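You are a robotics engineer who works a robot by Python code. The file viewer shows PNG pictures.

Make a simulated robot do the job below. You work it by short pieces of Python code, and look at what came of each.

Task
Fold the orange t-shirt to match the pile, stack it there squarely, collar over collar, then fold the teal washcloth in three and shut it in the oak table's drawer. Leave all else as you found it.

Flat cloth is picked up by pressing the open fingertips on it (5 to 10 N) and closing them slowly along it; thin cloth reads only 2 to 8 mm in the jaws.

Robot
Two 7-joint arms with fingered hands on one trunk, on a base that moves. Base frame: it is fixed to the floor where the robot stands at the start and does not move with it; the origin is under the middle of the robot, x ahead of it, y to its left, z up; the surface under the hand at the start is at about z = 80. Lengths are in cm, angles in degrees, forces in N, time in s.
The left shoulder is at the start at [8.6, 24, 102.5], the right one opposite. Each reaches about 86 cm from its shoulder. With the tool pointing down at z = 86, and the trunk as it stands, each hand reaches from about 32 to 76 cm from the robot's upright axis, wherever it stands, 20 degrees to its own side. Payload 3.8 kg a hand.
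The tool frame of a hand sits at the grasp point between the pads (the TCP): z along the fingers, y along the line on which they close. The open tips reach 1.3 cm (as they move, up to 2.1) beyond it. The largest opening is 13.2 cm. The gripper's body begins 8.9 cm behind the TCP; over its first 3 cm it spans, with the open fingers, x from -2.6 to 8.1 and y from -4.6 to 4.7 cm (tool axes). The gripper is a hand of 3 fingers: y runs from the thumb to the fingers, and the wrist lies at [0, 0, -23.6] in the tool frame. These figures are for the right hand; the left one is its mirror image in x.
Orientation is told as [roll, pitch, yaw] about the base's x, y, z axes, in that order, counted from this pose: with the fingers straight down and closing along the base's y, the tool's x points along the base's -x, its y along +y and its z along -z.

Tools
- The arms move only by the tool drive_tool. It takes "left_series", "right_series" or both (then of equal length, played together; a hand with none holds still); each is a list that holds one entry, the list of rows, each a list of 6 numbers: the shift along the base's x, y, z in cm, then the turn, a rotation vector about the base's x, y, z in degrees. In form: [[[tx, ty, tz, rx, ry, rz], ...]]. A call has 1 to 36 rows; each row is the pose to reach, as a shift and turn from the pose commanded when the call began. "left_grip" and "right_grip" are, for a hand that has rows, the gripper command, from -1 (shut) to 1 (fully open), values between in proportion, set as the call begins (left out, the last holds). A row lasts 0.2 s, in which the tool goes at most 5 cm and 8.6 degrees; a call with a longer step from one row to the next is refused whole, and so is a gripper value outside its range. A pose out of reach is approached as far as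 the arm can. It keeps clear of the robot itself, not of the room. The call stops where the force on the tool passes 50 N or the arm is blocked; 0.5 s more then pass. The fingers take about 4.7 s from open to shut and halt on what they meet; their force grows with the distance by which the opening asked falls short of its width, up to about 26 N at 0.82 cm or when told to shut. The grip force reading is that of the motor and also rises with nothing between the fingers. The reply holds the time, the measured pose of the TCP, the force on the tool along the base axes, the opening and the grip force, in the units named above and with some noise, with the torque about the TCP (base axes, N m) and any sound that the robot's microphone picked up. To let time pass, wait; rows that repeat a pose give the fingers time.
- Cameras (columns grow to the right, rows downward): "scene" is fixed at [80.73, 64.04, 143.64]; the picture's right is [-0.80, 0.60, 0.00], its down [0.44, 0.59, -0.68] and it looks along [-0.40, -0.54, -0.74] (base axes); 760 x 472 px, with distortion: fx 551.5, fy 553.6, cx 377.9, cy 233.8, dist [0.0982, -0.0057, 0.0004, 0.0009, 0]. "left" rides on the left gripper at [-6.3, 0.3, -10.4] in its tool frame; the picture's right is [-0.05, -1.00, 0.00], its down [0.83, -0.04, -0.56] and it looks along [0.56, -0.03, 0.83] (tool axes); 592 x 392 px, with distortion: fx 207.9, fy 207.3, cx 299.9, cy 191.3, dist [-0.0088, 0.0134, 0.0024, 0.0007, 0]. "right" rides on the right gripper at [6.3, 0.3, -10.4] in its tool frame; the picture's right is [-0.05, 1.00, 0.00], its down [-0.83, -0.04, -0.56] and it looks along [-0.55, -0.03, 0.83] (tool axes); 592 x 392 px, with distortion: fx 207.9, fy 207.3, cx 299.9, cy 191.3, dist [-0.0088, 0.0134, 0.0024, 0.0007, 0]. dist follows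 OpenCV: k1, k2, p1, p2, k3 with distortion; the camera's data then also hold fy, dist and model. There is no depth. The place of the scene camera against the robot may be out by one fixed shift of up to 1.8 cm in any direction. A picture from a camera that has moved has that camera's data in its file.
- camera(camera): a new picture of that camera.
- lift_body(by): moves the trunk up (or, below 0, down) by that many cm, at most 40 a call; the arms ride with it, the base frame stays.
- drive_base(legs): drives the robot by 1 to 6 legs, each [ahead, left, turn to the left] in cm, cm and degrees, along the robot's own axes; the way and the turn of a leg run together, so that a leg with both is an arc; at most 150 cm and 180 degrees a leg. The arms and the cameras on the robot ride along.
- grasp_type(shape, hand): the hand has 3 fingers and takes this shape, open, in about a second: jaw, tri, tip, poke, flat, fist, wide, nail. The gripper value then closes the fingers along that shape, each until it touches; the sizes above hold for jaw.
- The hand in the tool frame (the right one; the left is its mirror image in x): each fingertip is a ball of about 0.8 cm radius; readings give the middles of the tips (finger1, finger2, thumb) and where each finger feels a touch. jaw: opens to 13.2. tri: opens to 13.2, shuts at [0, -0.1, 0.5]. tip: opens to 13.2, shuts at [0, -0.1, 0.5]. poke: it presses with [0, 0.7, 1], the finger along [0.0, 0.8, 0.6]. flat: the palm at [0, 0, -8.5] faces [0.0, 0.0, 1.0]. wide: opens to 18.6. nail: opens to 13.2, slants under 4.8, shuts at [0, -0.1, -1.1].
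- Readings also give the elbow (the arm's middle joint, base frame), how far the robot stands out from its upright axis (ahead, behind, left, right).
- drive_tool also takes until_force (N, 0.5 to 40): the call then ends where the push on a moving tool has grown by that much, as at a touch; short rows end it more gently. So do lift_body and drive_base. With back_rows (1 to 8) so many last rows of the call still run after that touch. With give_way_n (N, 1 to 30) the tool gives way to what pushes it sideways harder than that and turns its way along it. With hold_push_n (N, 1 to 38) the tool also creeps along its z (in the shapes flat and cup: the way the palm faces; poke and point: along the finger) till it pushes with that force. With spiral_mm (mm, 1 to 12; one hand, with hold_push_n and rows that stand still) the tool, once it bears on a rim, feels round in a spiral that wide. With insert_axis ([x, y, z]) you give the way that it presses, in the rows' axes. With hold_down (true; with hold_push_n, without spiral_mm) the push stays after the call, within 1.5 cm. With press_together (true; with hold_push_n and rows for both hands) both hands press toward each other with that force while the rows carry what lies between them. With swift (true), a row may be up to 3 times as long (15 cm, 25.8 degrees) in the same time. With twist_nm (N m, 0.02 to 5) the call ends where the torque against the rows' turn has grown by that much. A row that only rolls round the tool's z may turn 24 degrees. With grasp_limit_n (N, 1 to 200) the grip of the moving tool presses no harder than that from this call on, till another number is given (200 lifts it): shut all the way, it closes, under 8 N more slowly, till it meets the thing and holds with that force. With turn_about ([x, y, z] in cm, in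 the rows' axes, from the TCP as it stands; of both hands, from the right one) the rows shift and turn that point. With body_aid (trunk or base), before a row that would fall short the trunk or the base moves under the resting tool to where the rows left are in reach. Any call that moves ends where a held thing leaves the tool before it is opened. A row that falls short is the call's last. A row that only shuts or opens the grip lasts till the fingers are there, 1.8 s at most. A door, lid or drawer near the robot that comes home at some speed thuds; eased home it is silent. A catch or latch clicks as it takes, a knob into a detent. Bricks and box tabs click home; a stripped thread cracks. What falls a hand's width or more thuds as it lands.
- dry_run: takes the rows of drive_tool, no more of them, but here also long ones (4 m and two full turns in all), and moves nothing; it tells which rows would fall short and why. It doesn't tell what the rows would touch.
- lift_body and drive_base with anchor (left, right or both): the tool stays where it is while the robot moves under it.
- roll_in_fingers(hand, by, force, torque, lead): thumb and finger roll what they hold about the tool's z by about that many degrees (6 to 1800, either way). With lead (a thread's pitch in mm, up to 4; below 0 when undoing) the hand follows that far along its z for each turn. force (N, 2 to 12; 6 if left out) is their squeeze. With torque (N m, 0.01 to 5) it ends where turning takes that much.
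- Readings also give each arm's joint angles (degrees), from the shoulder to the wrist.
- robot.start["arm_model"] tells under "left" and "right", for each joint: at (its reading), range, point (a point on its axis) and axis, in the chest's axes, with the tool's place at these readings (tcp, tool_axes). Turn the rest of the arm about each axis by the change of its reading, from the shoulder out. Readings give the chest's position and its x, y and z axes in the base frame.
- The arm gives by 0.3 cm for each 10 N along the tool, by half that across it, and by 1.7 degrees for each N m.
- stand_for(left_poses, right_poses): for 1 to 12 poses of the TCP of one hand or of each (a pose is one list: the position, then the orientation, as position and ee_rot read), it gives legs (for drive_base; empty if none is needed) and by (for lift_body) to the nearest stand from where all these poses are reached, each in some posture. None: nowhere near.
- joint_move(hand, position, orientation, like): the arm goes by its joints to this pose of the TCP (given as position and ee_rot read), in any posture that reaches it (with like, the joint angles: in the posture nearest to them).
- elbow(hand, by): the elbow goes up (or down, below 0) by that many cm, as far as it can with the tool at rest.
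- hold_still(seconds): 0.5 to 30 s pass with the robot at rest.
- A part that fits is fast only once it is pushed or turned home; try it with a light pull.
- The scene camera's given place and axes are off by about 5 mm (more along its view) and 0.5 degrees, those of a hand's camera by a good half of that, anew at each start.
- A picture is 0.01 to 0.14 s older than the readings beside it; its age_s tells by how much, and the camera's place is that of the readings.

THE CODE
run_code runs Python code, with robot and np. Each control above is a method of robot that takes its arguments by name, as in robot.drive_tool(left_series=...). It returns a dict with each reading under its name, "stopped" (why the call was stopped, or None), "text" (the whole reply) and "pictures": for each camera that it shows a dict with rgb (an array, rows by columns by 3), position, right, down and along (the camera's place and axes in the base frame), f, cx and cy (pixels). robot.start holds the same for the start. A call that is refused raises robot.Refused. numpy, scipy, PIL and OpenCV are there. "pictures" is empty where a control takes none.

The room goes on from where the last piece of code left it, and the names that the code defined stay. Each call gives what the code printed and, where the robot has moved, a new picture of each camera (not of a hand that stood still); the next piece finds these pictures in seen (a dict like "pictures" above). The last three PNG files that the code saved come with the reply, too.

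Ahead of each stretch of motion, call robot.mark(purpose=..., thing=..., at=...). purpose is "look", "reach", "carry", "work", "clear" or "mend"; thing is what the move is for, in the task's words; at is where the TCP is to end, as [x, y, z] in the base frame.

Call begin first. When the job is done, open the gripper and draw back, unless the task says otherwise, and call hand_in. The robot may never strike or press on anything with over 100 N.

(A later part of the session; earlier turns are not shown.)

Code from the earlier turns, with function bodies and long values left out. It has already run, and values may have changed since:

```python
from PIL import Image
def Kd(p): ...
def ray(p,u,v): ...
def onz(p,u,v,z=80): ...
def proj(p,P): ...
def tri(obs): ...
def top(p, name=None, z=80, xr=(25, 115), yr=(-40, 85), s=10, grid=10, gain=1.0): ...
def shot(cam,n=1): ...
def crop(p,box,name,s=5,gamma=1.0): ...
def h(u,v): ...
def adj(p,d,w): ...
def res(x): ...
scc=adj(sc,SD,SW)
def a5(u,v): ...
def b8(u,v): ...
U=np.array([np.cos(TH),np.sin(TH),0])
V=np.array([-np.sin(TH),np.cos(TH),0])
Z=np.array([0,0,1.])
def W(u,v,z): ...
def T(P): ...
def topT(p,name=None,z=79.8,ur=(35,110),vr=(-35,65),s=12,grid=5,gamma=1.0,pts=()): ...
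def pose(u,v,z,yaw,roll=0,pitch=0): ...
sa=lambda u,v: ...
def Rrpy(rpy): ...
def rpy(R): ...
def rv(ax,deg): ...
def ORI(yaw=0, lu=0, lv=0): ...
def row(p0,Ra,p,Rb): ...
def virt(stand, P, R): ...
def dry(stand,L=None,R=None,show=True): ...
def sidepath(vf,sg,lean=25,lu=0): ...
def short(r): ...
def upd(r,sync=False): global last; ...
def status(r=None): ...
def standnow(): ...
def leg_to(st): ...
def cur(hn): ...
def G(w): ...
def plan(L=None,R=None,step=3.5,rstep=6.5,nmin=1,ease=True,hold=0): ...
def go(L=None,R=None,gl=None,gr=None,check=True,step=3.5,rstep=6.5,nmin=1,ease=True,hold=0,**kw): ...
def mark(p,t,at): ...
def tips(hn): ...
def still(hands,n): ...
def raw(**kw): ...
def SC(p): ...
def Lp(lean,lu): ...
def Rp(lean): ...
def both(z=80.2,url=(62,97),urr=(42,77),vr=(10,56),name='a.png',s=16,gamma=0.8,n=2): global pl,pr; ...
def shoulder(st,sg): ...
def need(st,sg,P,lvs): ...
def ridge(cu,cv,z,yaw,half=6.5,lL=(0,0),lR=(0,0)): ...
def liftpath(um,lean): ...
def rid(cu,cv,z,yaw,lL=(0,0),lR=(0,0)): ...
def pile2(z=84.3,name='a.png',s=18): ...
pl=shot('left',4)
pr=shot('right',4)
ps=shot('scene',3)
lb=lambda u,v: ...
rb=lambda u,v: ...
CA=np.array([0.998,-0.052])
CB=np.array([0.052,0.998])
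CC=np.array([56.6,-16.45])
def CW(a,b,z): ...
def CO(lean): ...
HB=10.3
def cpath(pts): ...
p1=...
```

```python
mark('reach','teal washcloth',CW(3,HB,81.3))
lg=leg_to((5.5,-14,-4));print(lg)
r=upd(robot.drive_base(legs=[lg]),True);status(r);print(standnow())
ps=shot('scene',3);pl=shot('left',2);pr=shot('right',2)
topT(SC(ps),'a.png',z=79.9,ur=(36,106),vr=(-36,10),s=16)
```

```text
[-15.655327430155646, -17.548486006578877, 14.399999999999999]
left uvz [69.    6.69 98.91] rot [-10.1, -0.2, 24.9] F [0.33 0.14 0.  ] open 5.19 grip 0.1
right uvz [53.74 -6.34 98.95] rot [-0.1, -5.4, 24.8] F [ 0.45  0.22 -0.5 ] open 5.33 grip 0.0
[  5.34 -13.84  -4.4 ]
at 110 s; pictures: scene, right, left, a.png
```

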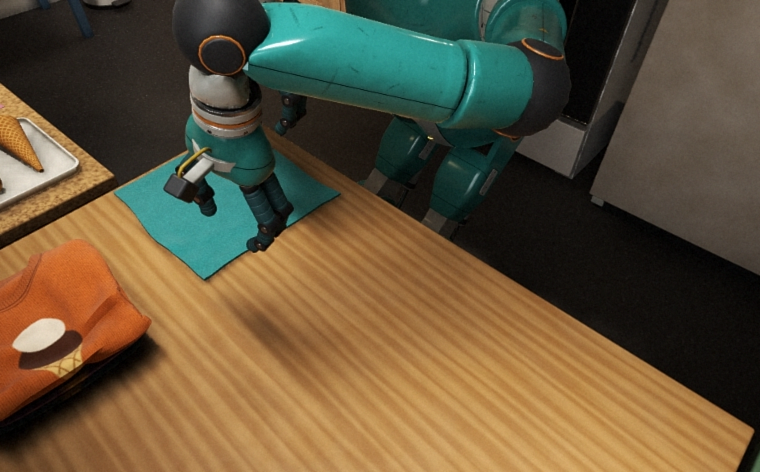

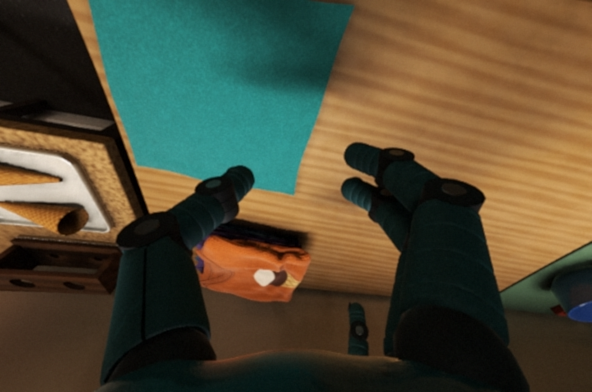

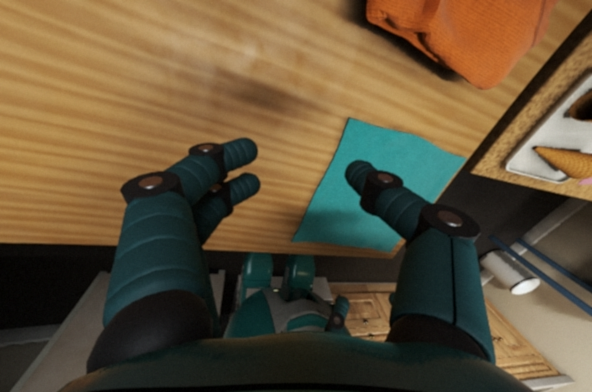

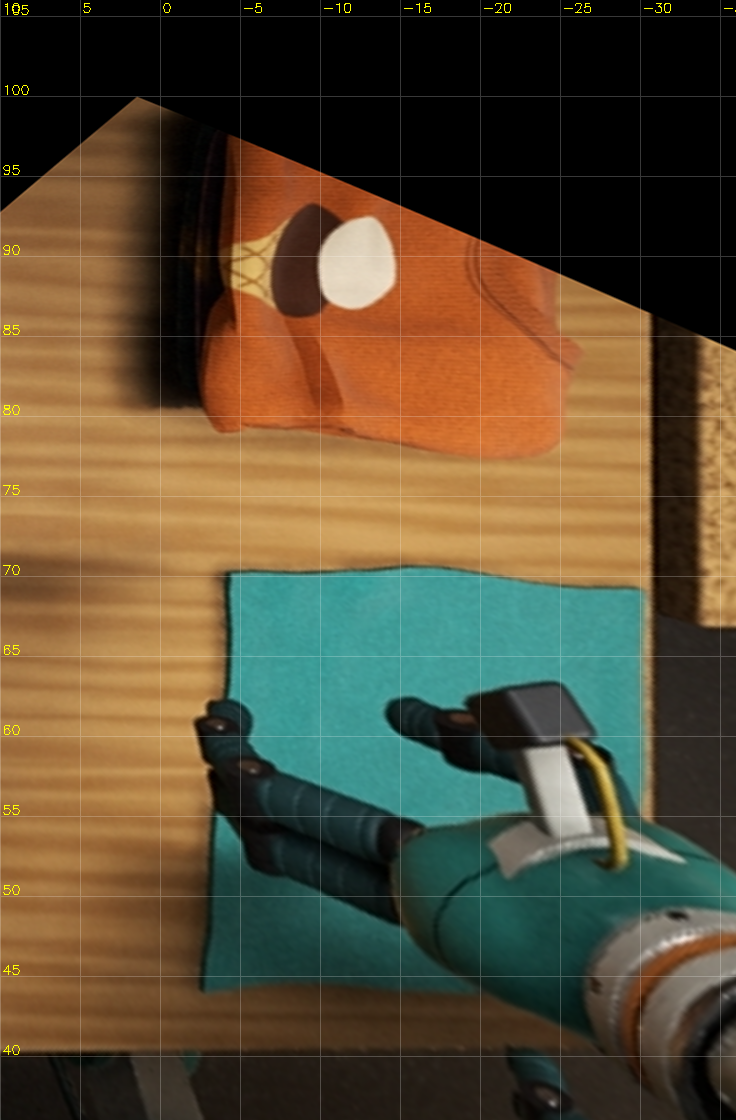

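```python
L,R=cpath([(3.2,84.5,0)])
r=go([(W(57,1,93),ORI(50,0,4))]+L,[(W(49,-19,93),ORI(50,-2,0))]+R,gl=3.0,gr=3.0,rstep=7.5)
def cloth2(z=80.2,name='a.png',ur=(38,74),vr=(-35,3),s=16,n=2):
    global pl,pr
    pl=shot('left',n);pr=shot('right',n);pts=[t[:2] for t in tips('left')+tips('right')]
    Image.fromarray(np.hstack([topT(p,None,z=z,ur=ur,vr=vr,s=s,gamma=0.7,pts=pts) for p in(pl,pr)])).save(name)
cloth2()
```

```text
left uvz [47.23 -5.74 84.56] rot [0.0, 0.1, 97.6] F [0.17 0.37 0.1 ] open 2.94 grip 0.1
right uvz [ 46.13 -26.27  84.57] rot [-0.2, -0.1, 97.9] F [0.41 0.53 0.  ] open 2.96 grip 0.2
  > left joints allow a turn about the tool's z of: [260.0, -80.0]
  > right joints allow a turn about the tool's z of: [270.0, -70.0]
at 113 s; pictures: scene, right, left, a.png
```

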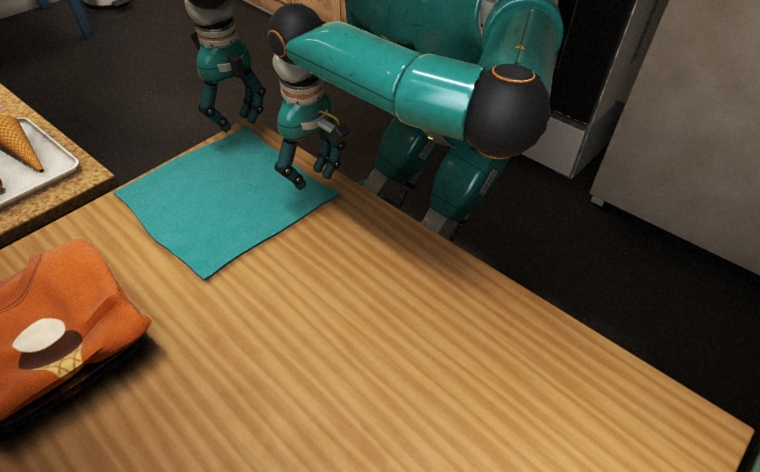

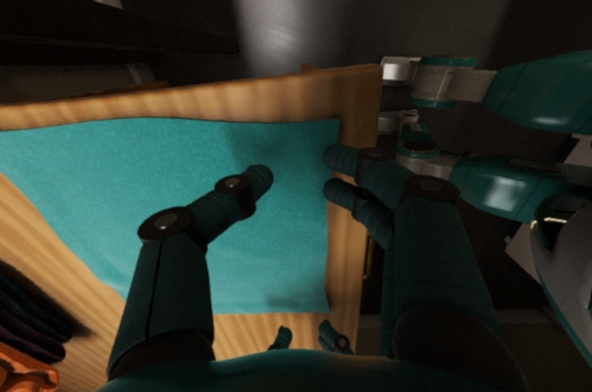

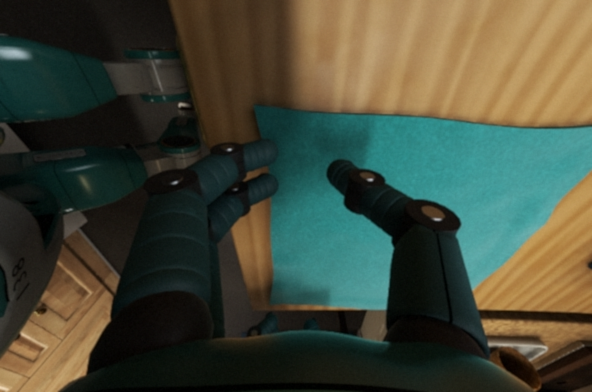

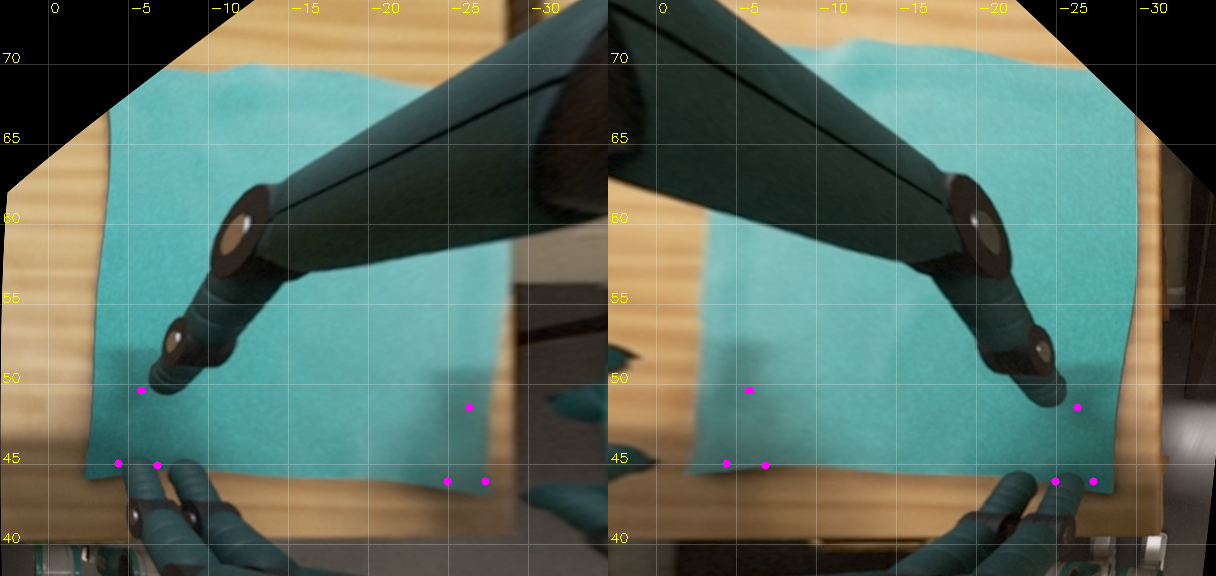

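```python
r=go([(W(47.6,-5.5,81.9),CO(0))],[(W(46.8,-25.7,82.0),CO(0))],step=1.4)
r=raw(**still(['left','right'],5),hold_push_n=7)
mark('work','teal washcloth',CW(14.5,HB,83))
dA=CA[0]*U+CA[1]*V
rows=[list(map(float,np.r_[dA*min(1.4,0.26*(i+1)),0,0,0])) for i in range(9)]
r=raw(left_series=[rows],right_series=[rows],hold_push_n=7,left_grip=-1,right_grip=-1)
pl=shot('left',3);pr=shot('right',3);ps=shot('scene',2)
crop(pl,(190,70,420,330),'a.png',3,0.5);crop(pr,(190,70,420,330),'b.png',3,0.5);crop(ps,(100,80,360,290),'c.png',4,0.7);
```

```text
left uvz [47.59 -5.37 81.95] rot [0.1, 0.0, 97.7] F [0.27 0.36 0.1 ] open 2.94 grip 0.1
right uvz [ 46.74 -25.71  81.98] rot [0.3, 0.2, 97.7] F [-0.16  0.23 -0.2 ] open 2.96 grip 0.1
  > left joints allow a turn about the tool's z of: [260.0, -80.0]
  > right joints allow a turn about the tool's z of: [270.0, -70.0]
left uvz [47.55 -5.41 81.38] rot [0.0, 0.0, 97.6] F [0.75 1.28 7.5 ] open 2.98 grip 0.1
right uvz [ 46.79 -25.73  81.45] rot [0.2, 0.2, 97.7] F [-0.01 -0.61  7.4 ] open 3.0 grip 0.1
left uvz [48.98 -5.49 81.41] rot [0.1, 0.1, 97.7] F [ 0.07 -0.72  5.4 ] open 0.0 grip 26.1
right uvz [ 48.19 -25.72  81.46] rot [0.1, 0.1, 97.7] F [0.24 1.79 4.2 ] open 0.0 grip 26.3
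at 119 s; pictures: scene, right, left, a.png, b.png, c.png
```

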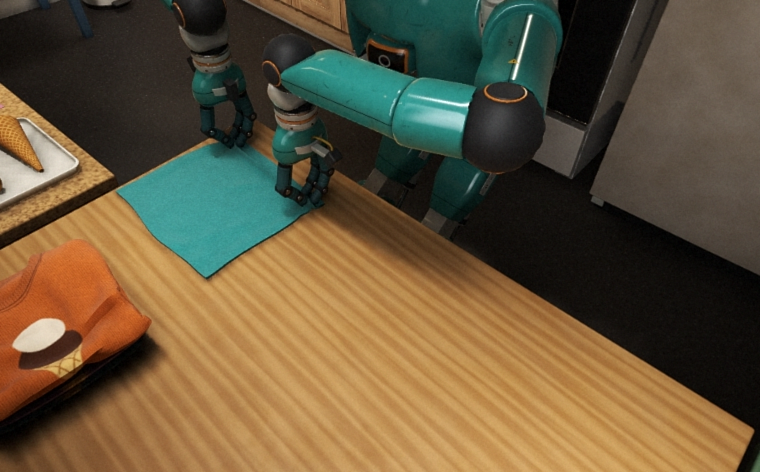

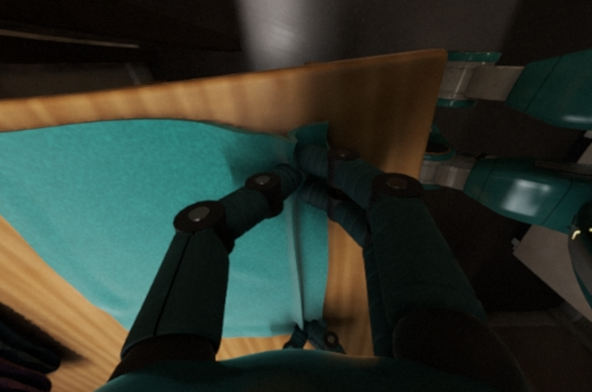

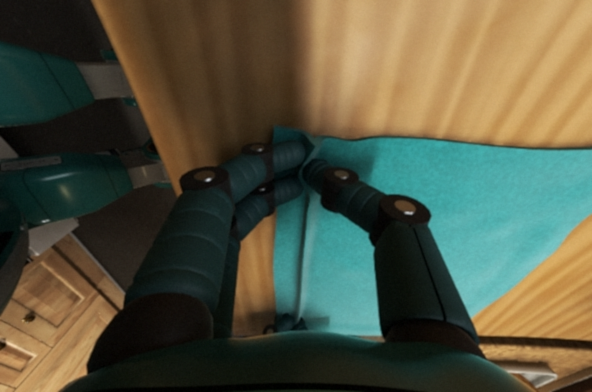

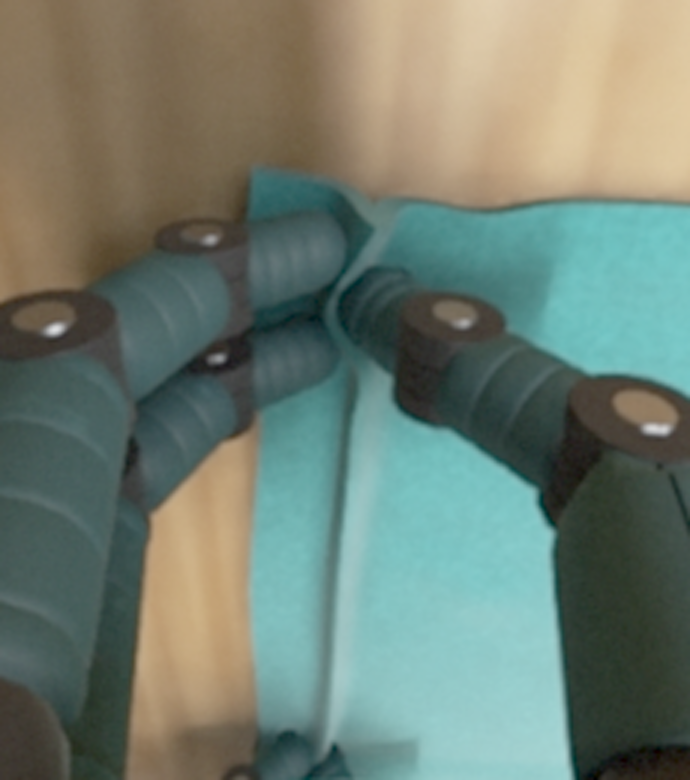

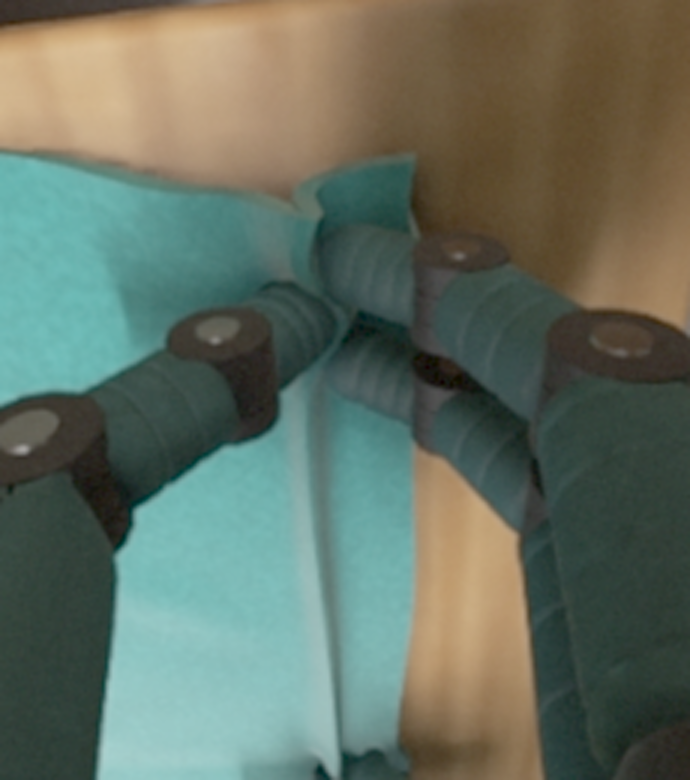

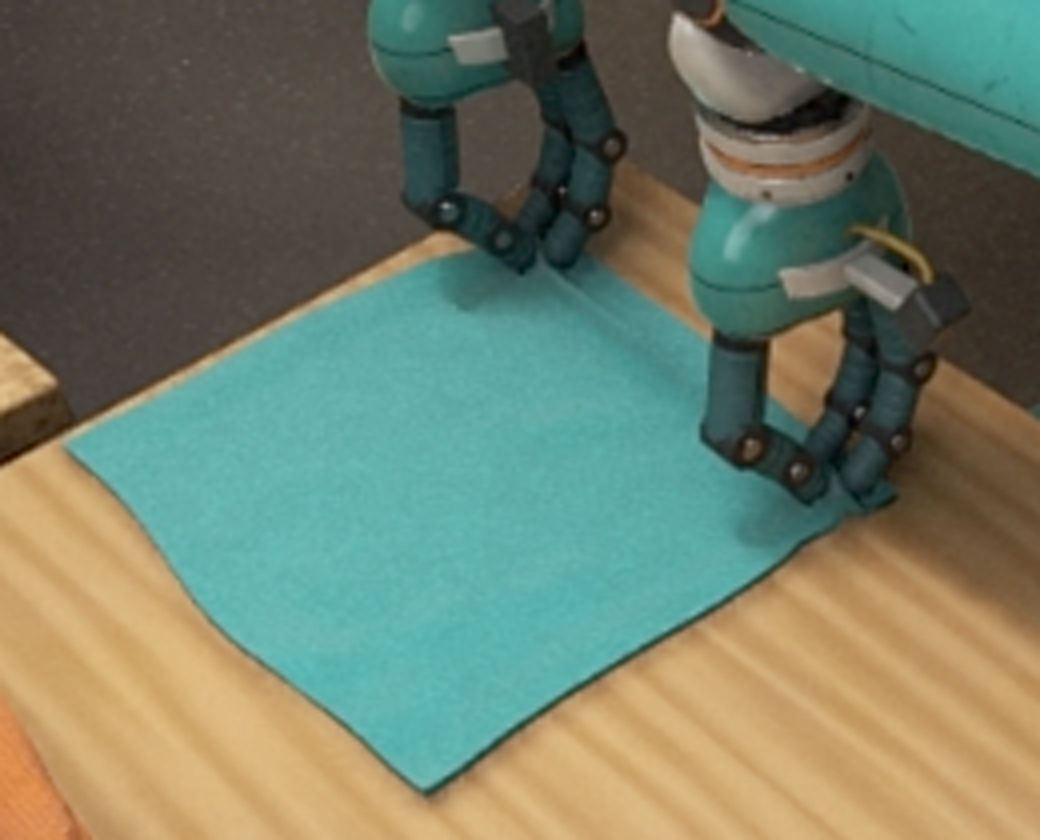

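```python
def wp(pts,bL=-5.5,bR=-25.72,u0L=48.98,u0R=48.19):
    # pts: (shift along the cloth from the pinch, z, lean)
    return [(W(u0L,bL,z)+dA*d,CO(l)) for d,z,l in pts],[(W(u0R,bR,z+0.1)+dA*d,CO(l)) for d,z,l in pts]
L,R=wp([(1.0,83.8,3),(3.3,85.8,12),(5.8,85.3,23),(7.3,83.5,30)])
r=go(L,R,step=1.2,rstep=4)
cloth2(z=80.5,n=3)
crop(pl,(190,70,460,350),'b.png',3,0.5);crop(pr,(150,70,420,350),'c.png',3,0.5);
```

```text
left uvz [56.24 -5.83 83.26] rot [29.8, -0.1, 97.8] F [ 0.07 -0.72  0.2 ] open 0.0 grip 26.0
right uvz [ 55.43 -26.16  83.37] rot [30.0, 0.0, 97.5] F [0.34 1.26 0.1 ] open 0.0 grip 25.6
  > left joints allow a turn about the tool's z of: [230.0, -140.0]
  > right joints allow a turn about the tool's z of: [320.0, -40.0]
at 121 s; pictures: scene, right, left, a.png, b.png, c.png
```

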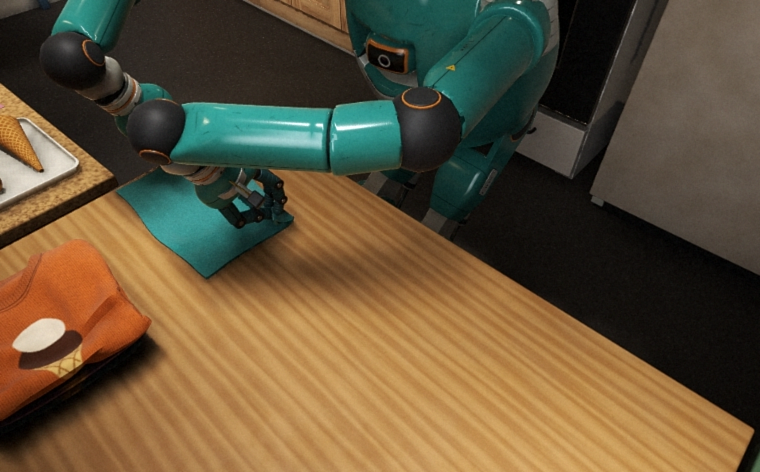

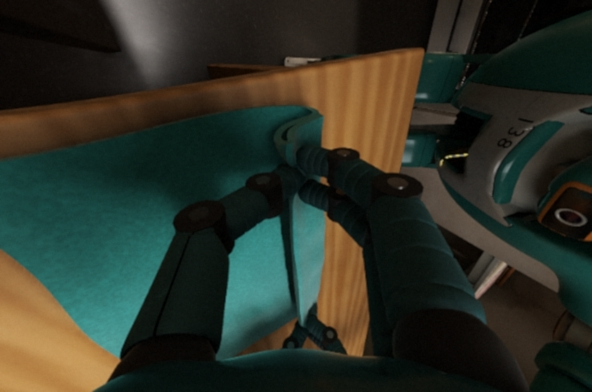

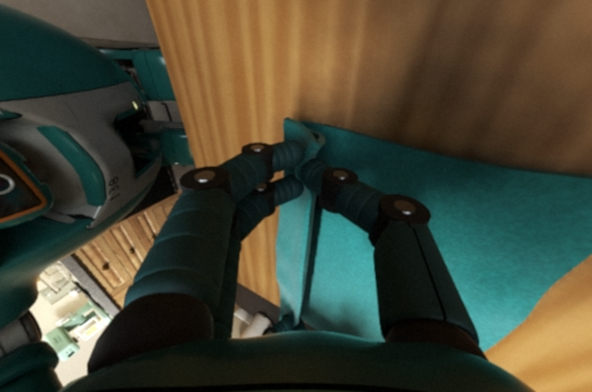

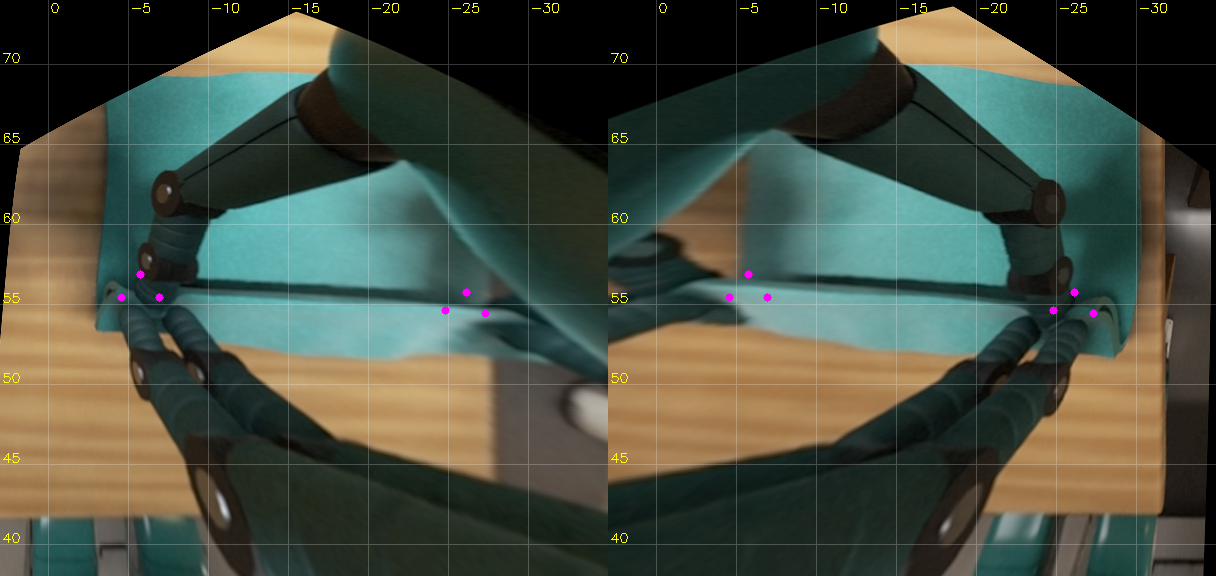

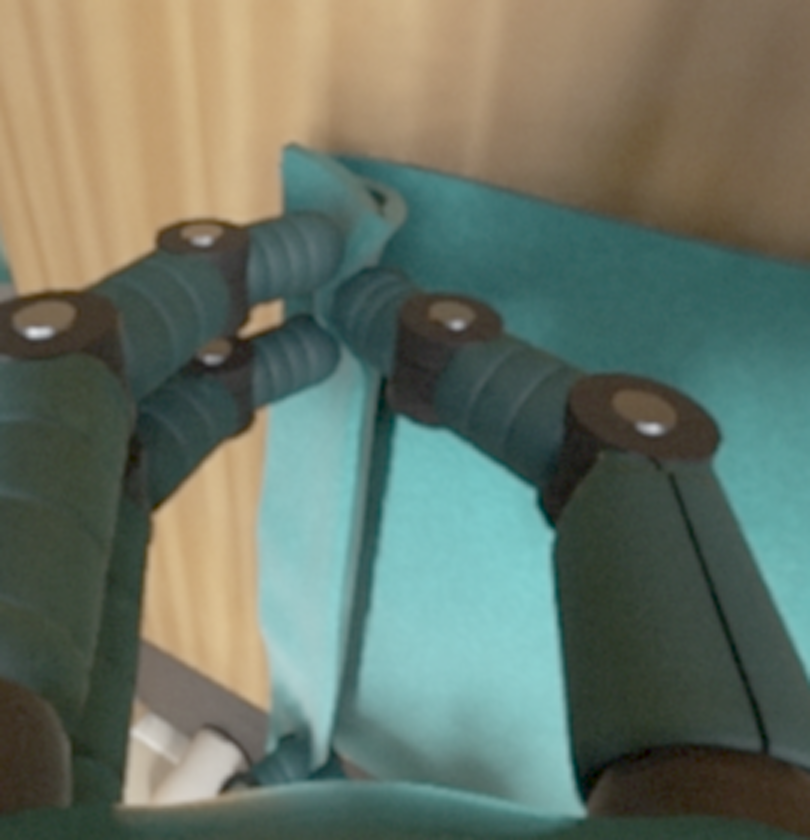

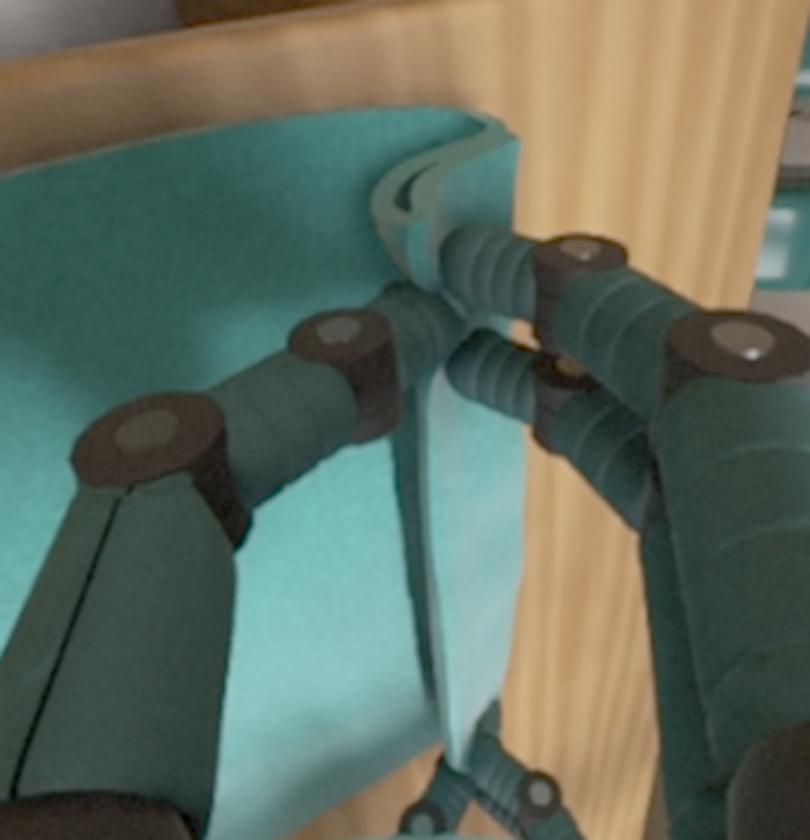

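```python
print('fold L',T(onz(SC(seen['scene']),293.5,220,80.4)))
L,R=wp([(7.5,82.5,14),(7.5,82.1,2)])
r=go(L,R,step=0.8,rstep=6)
L,R=wp([(9.5,82.1,0),(14.5,82.1,0)])
r=go(L,R,gl=3.0,gr=3.0,nmin=14,ease=False)
cloth2(z=80.5,n=3)
crop(pl,(170,70,460,350),'b.png',3,0.5);crop(pr,(150,70,440,350),'c.png',3,0.5);
```

```text
fold L [53.85 -3.29 80.4 ]
left uvz [56.46 -5.92 82.19] rot [2.1, -0.1, 97.7] F [-0.35 -0.24  1.6 ] open 0.0 grip 25.7
right uvz [ 55.76 -26.09  82.31] rot [1.9, -0.1, 97.8] F [0.3  1.06 2.5 ] open 0.0 grip 26.4
  > left joints allow a turn about the tool's z of: [240.0, -100.0]
  > right joints allow a turn about the tool's z of: [290.0, -60.0]
left uvz [63.44 -6.27 82.07] rot [0.3, -0.1, 97.6] F [-0.69  0.13  1.9 ] open 3.07 grip 0.1
right uvz [ 62.54 -26.53  82.13] rot [0.5, 0.3, 97.7] F [-0.12  0.43  1.1 ] open 3.07 grip 0.1
  > left joints allow a turn about the tool's z of: [230.0, -110.0]
  > right joints allow a turn about the tool's z of: [300.0, -50.0]
at 127 s; pictures: scene, right, left, a.png, b.png, c.png
```

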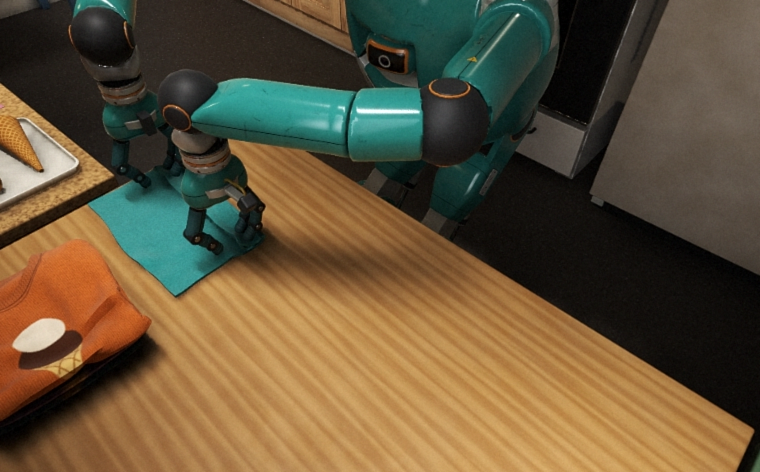

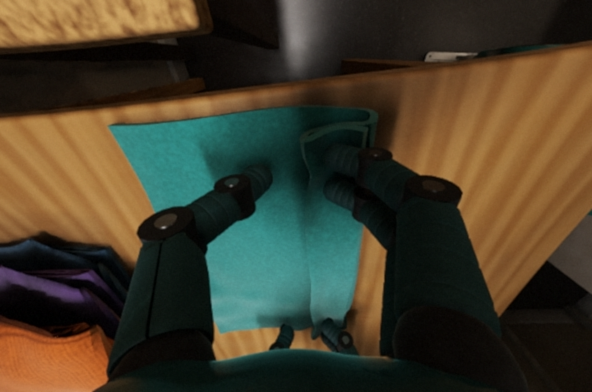

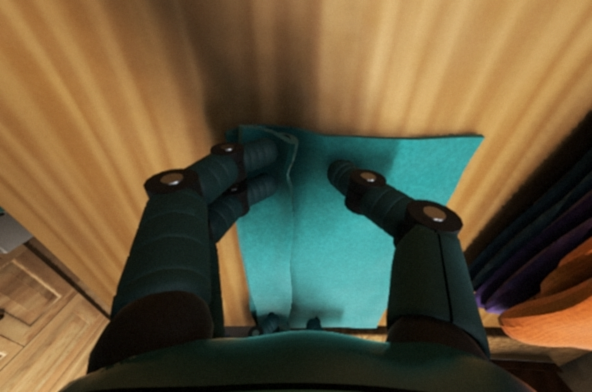

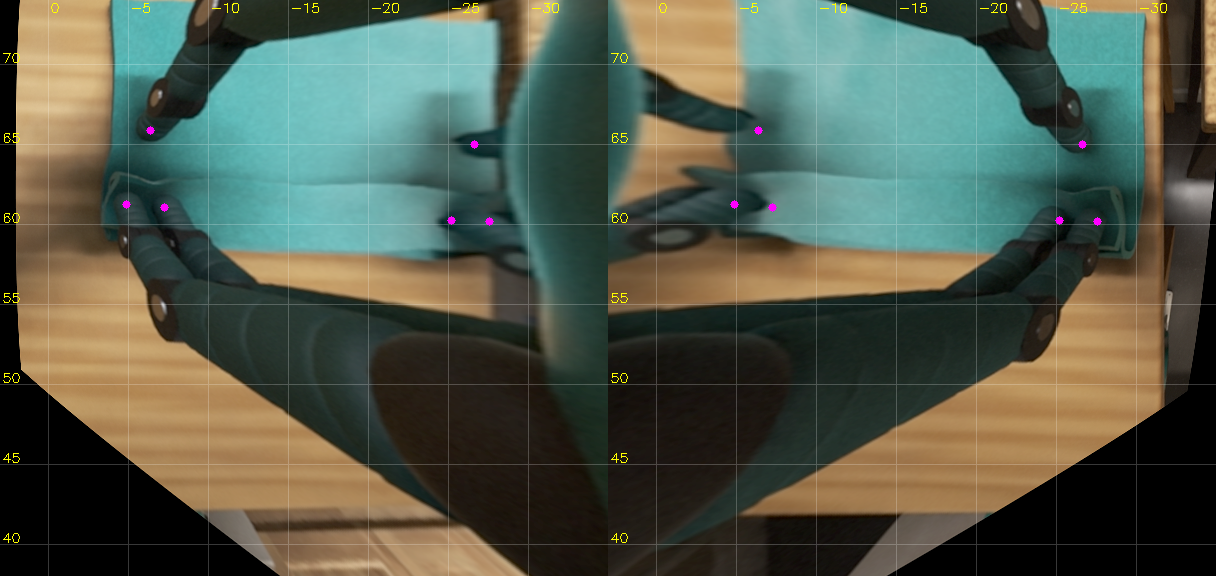

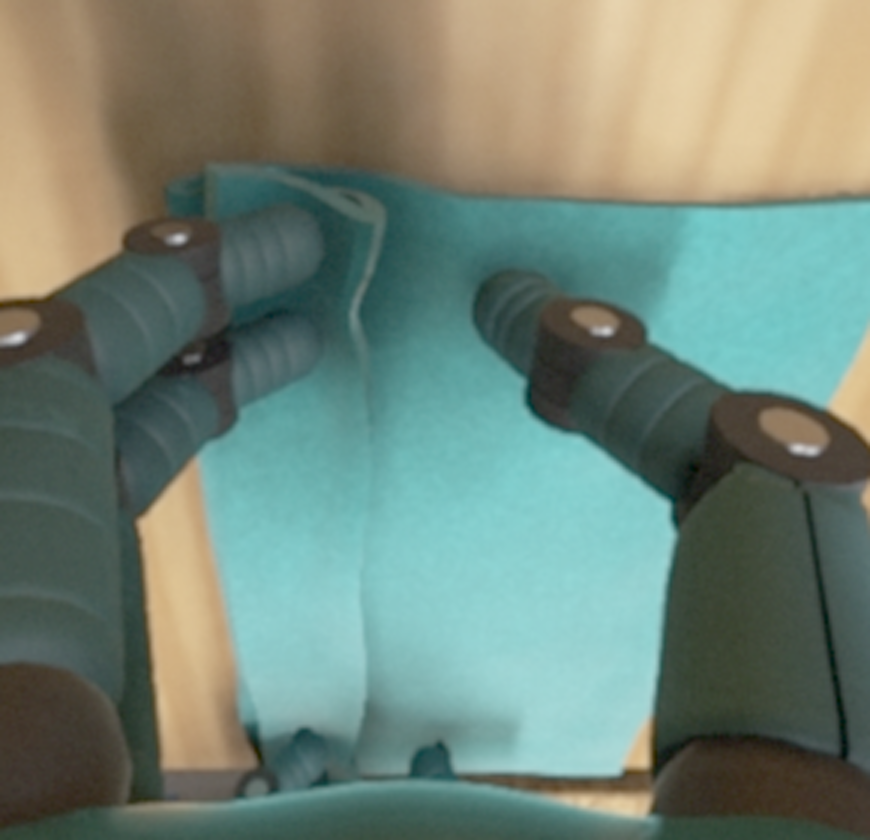

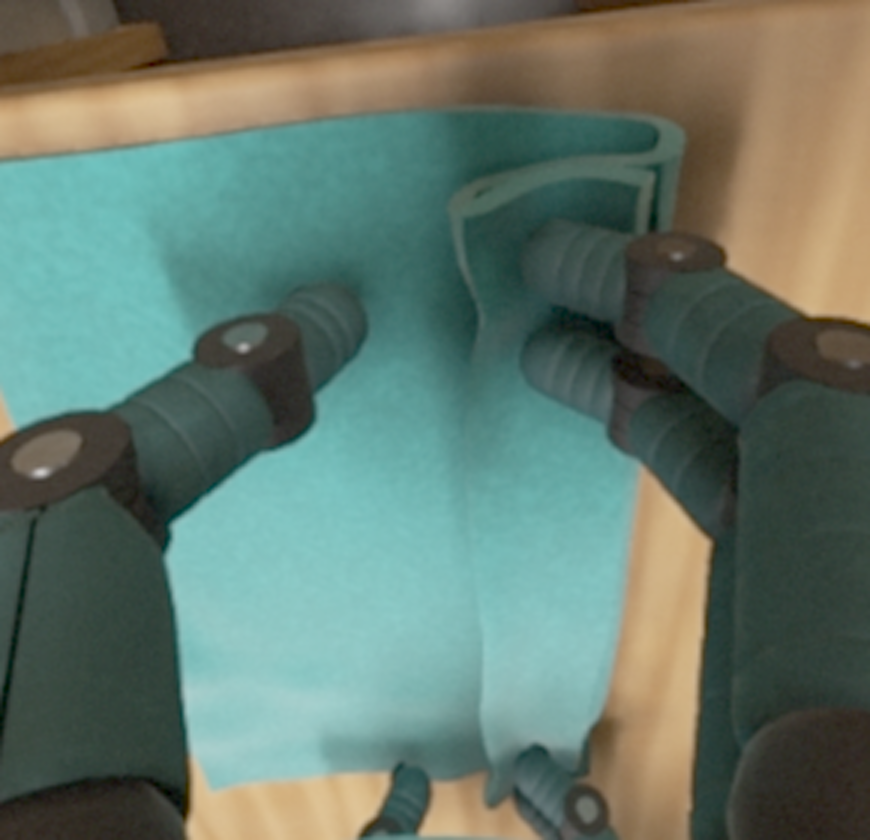

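```python
mark('mend','teal washcloth',W(63.4,-6.3,83))
pL,RL=cur('left');pR,RR=cur('right')
r=go([(pL+0.8*Z,RL)],[(pR+0.8*Z,RR)],step=0.4)
cloth2(z=80.8,n=3,ur=(46,82))
crop(pl,(170,70,400,350),'b.png',3,0.5);crop(pr,(210,70,440,350),'c.png',3,0.5);
```

```text
left uvz [63.47 -6.19 82.79] rot [0.2, -0.1, 97.7] F [-0.04  0.31  0.2 ] open 3.09 grip 0.2
right uvz [ 62.64 -26.53  82.94] rot [0.4, 0.3, 97.7] F [ 0.04  0.2  -0.5 ] open 2.9 grip 0.1
  > left joints allow a turn about the tool's z of: [230.0, -110.0]
  > right joints allow a turn about the tool's z of: [300.0, -50.0]
at 127 s; pictures: scene, right, left, a.png, b.png, c.png
```

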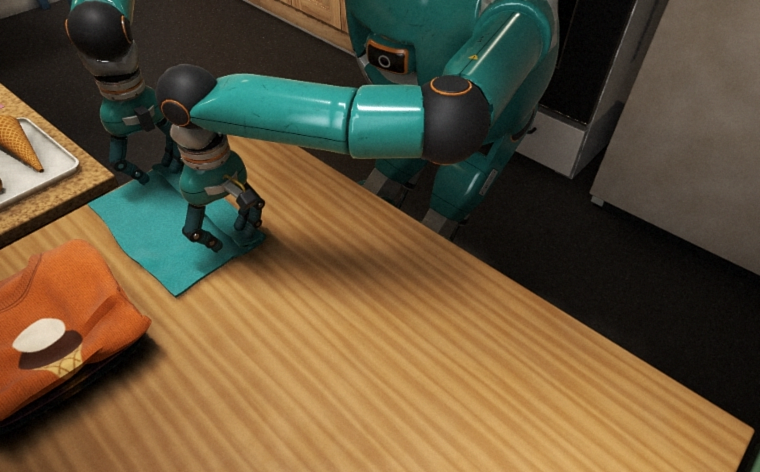

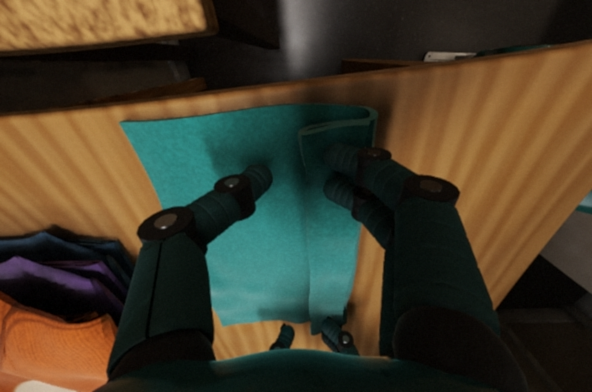

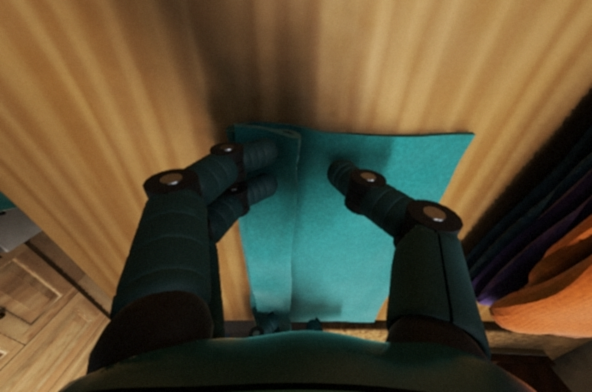

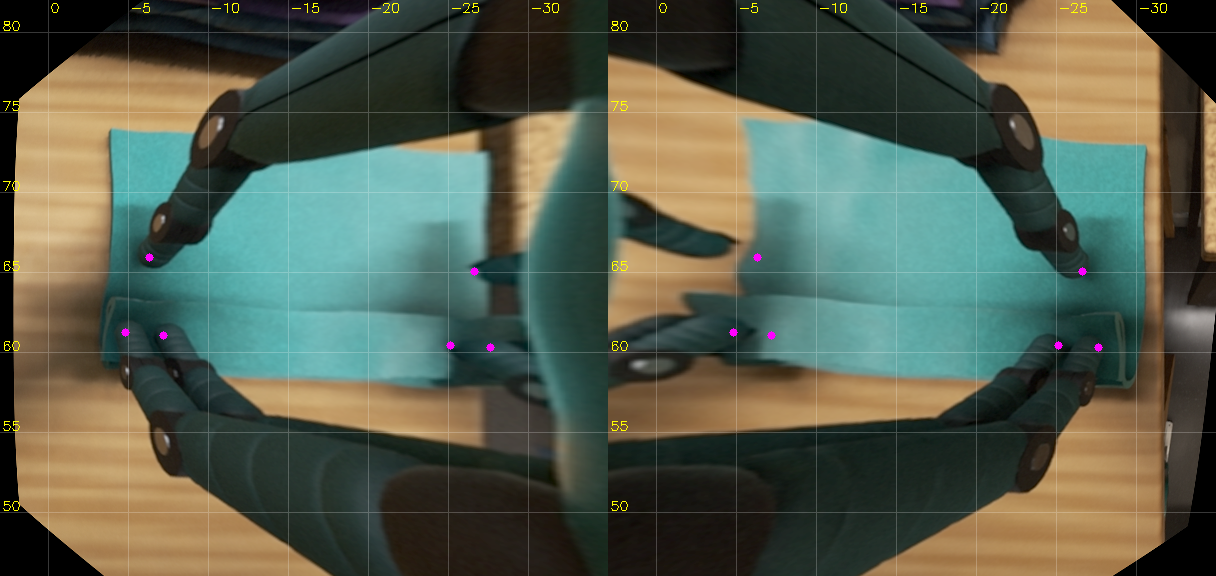

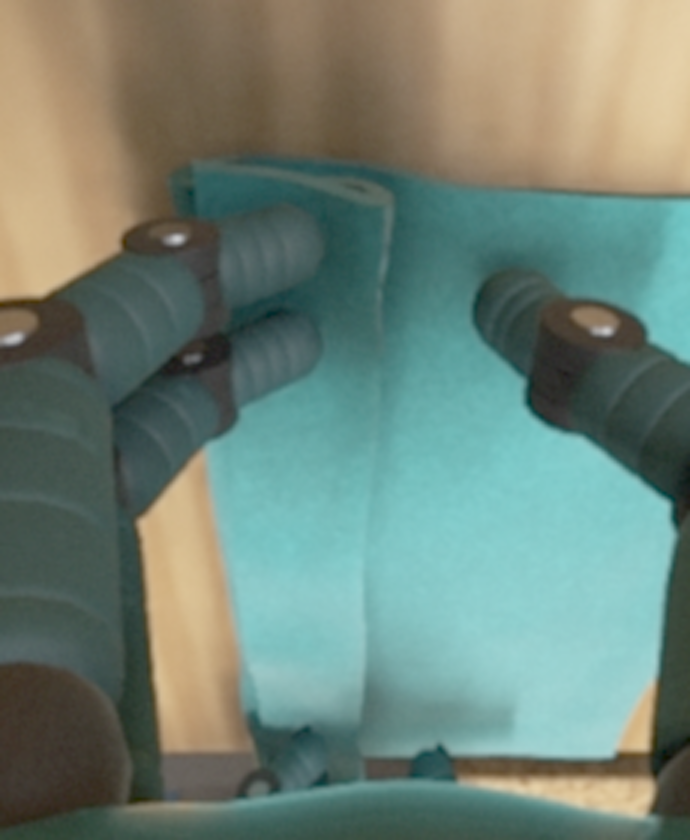

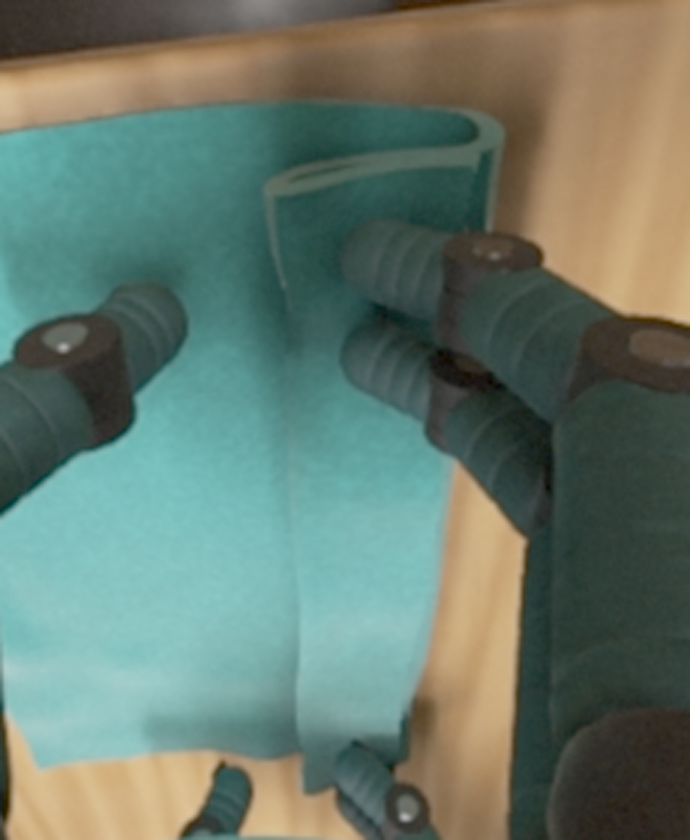

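```python
mark('reach','teal washcloth',W(66.2,-6.9,81.4))
r=go([(W(65.2,-6.6,83.0),CO(0)),(W(66.2,-6.9,82.6),CO(0)),(W(66.2,-6.9,81.9),CO(0))],[(W(64.3,-26.8,83.1),CO(0)),(W(65.3,-27.0,82.7),CO(0)),(W(65.3,-27.0,82.0),CO(0))],gl=2.5,gr=2.5,step=0.9)
r=raw(**still(['left','right'],5),hold_push_n=7)
cloth2(z=80.4,n=3,ur=(46,82))
crop(pl,(170,70,400,350),'b.png',3,0.5);crop(pr,(210,70,440,350),'c.png',3,0.5);
```

```text
left uvz [66.23 -6.96 81.86] rot [-0.1, 0.2, 97.7] F [0.15 0.28 0.3 ] open 2.5 grip 0.1
right uvz [ 65.3  -26.98  81.93] rot [0.1, 0.0, 97.7] F [ 0.27  0.36 -0.1 ] open 2.54 grip 0.1
  > left joints allow a turn about the tool's z of: [220.0, -120.0]
  > right joints allow a turn about the tool's z of: [300.0, -40.0]
left uvz [66.19 -6.95 81.22] rot [0.0, 0.2, 97.7] F [-0.85  0.87  7.4 ] open 2.58 grip 0.1
right uvz [ 65.28 -27.01  81.29] rot [0.0, -0.1, 97.7] F [ 0.3  -0.57  7.3 ] open 2.37 grip 0.1
at 130 s; pictures: scene, right, left, a.png, b.png, c.png
```

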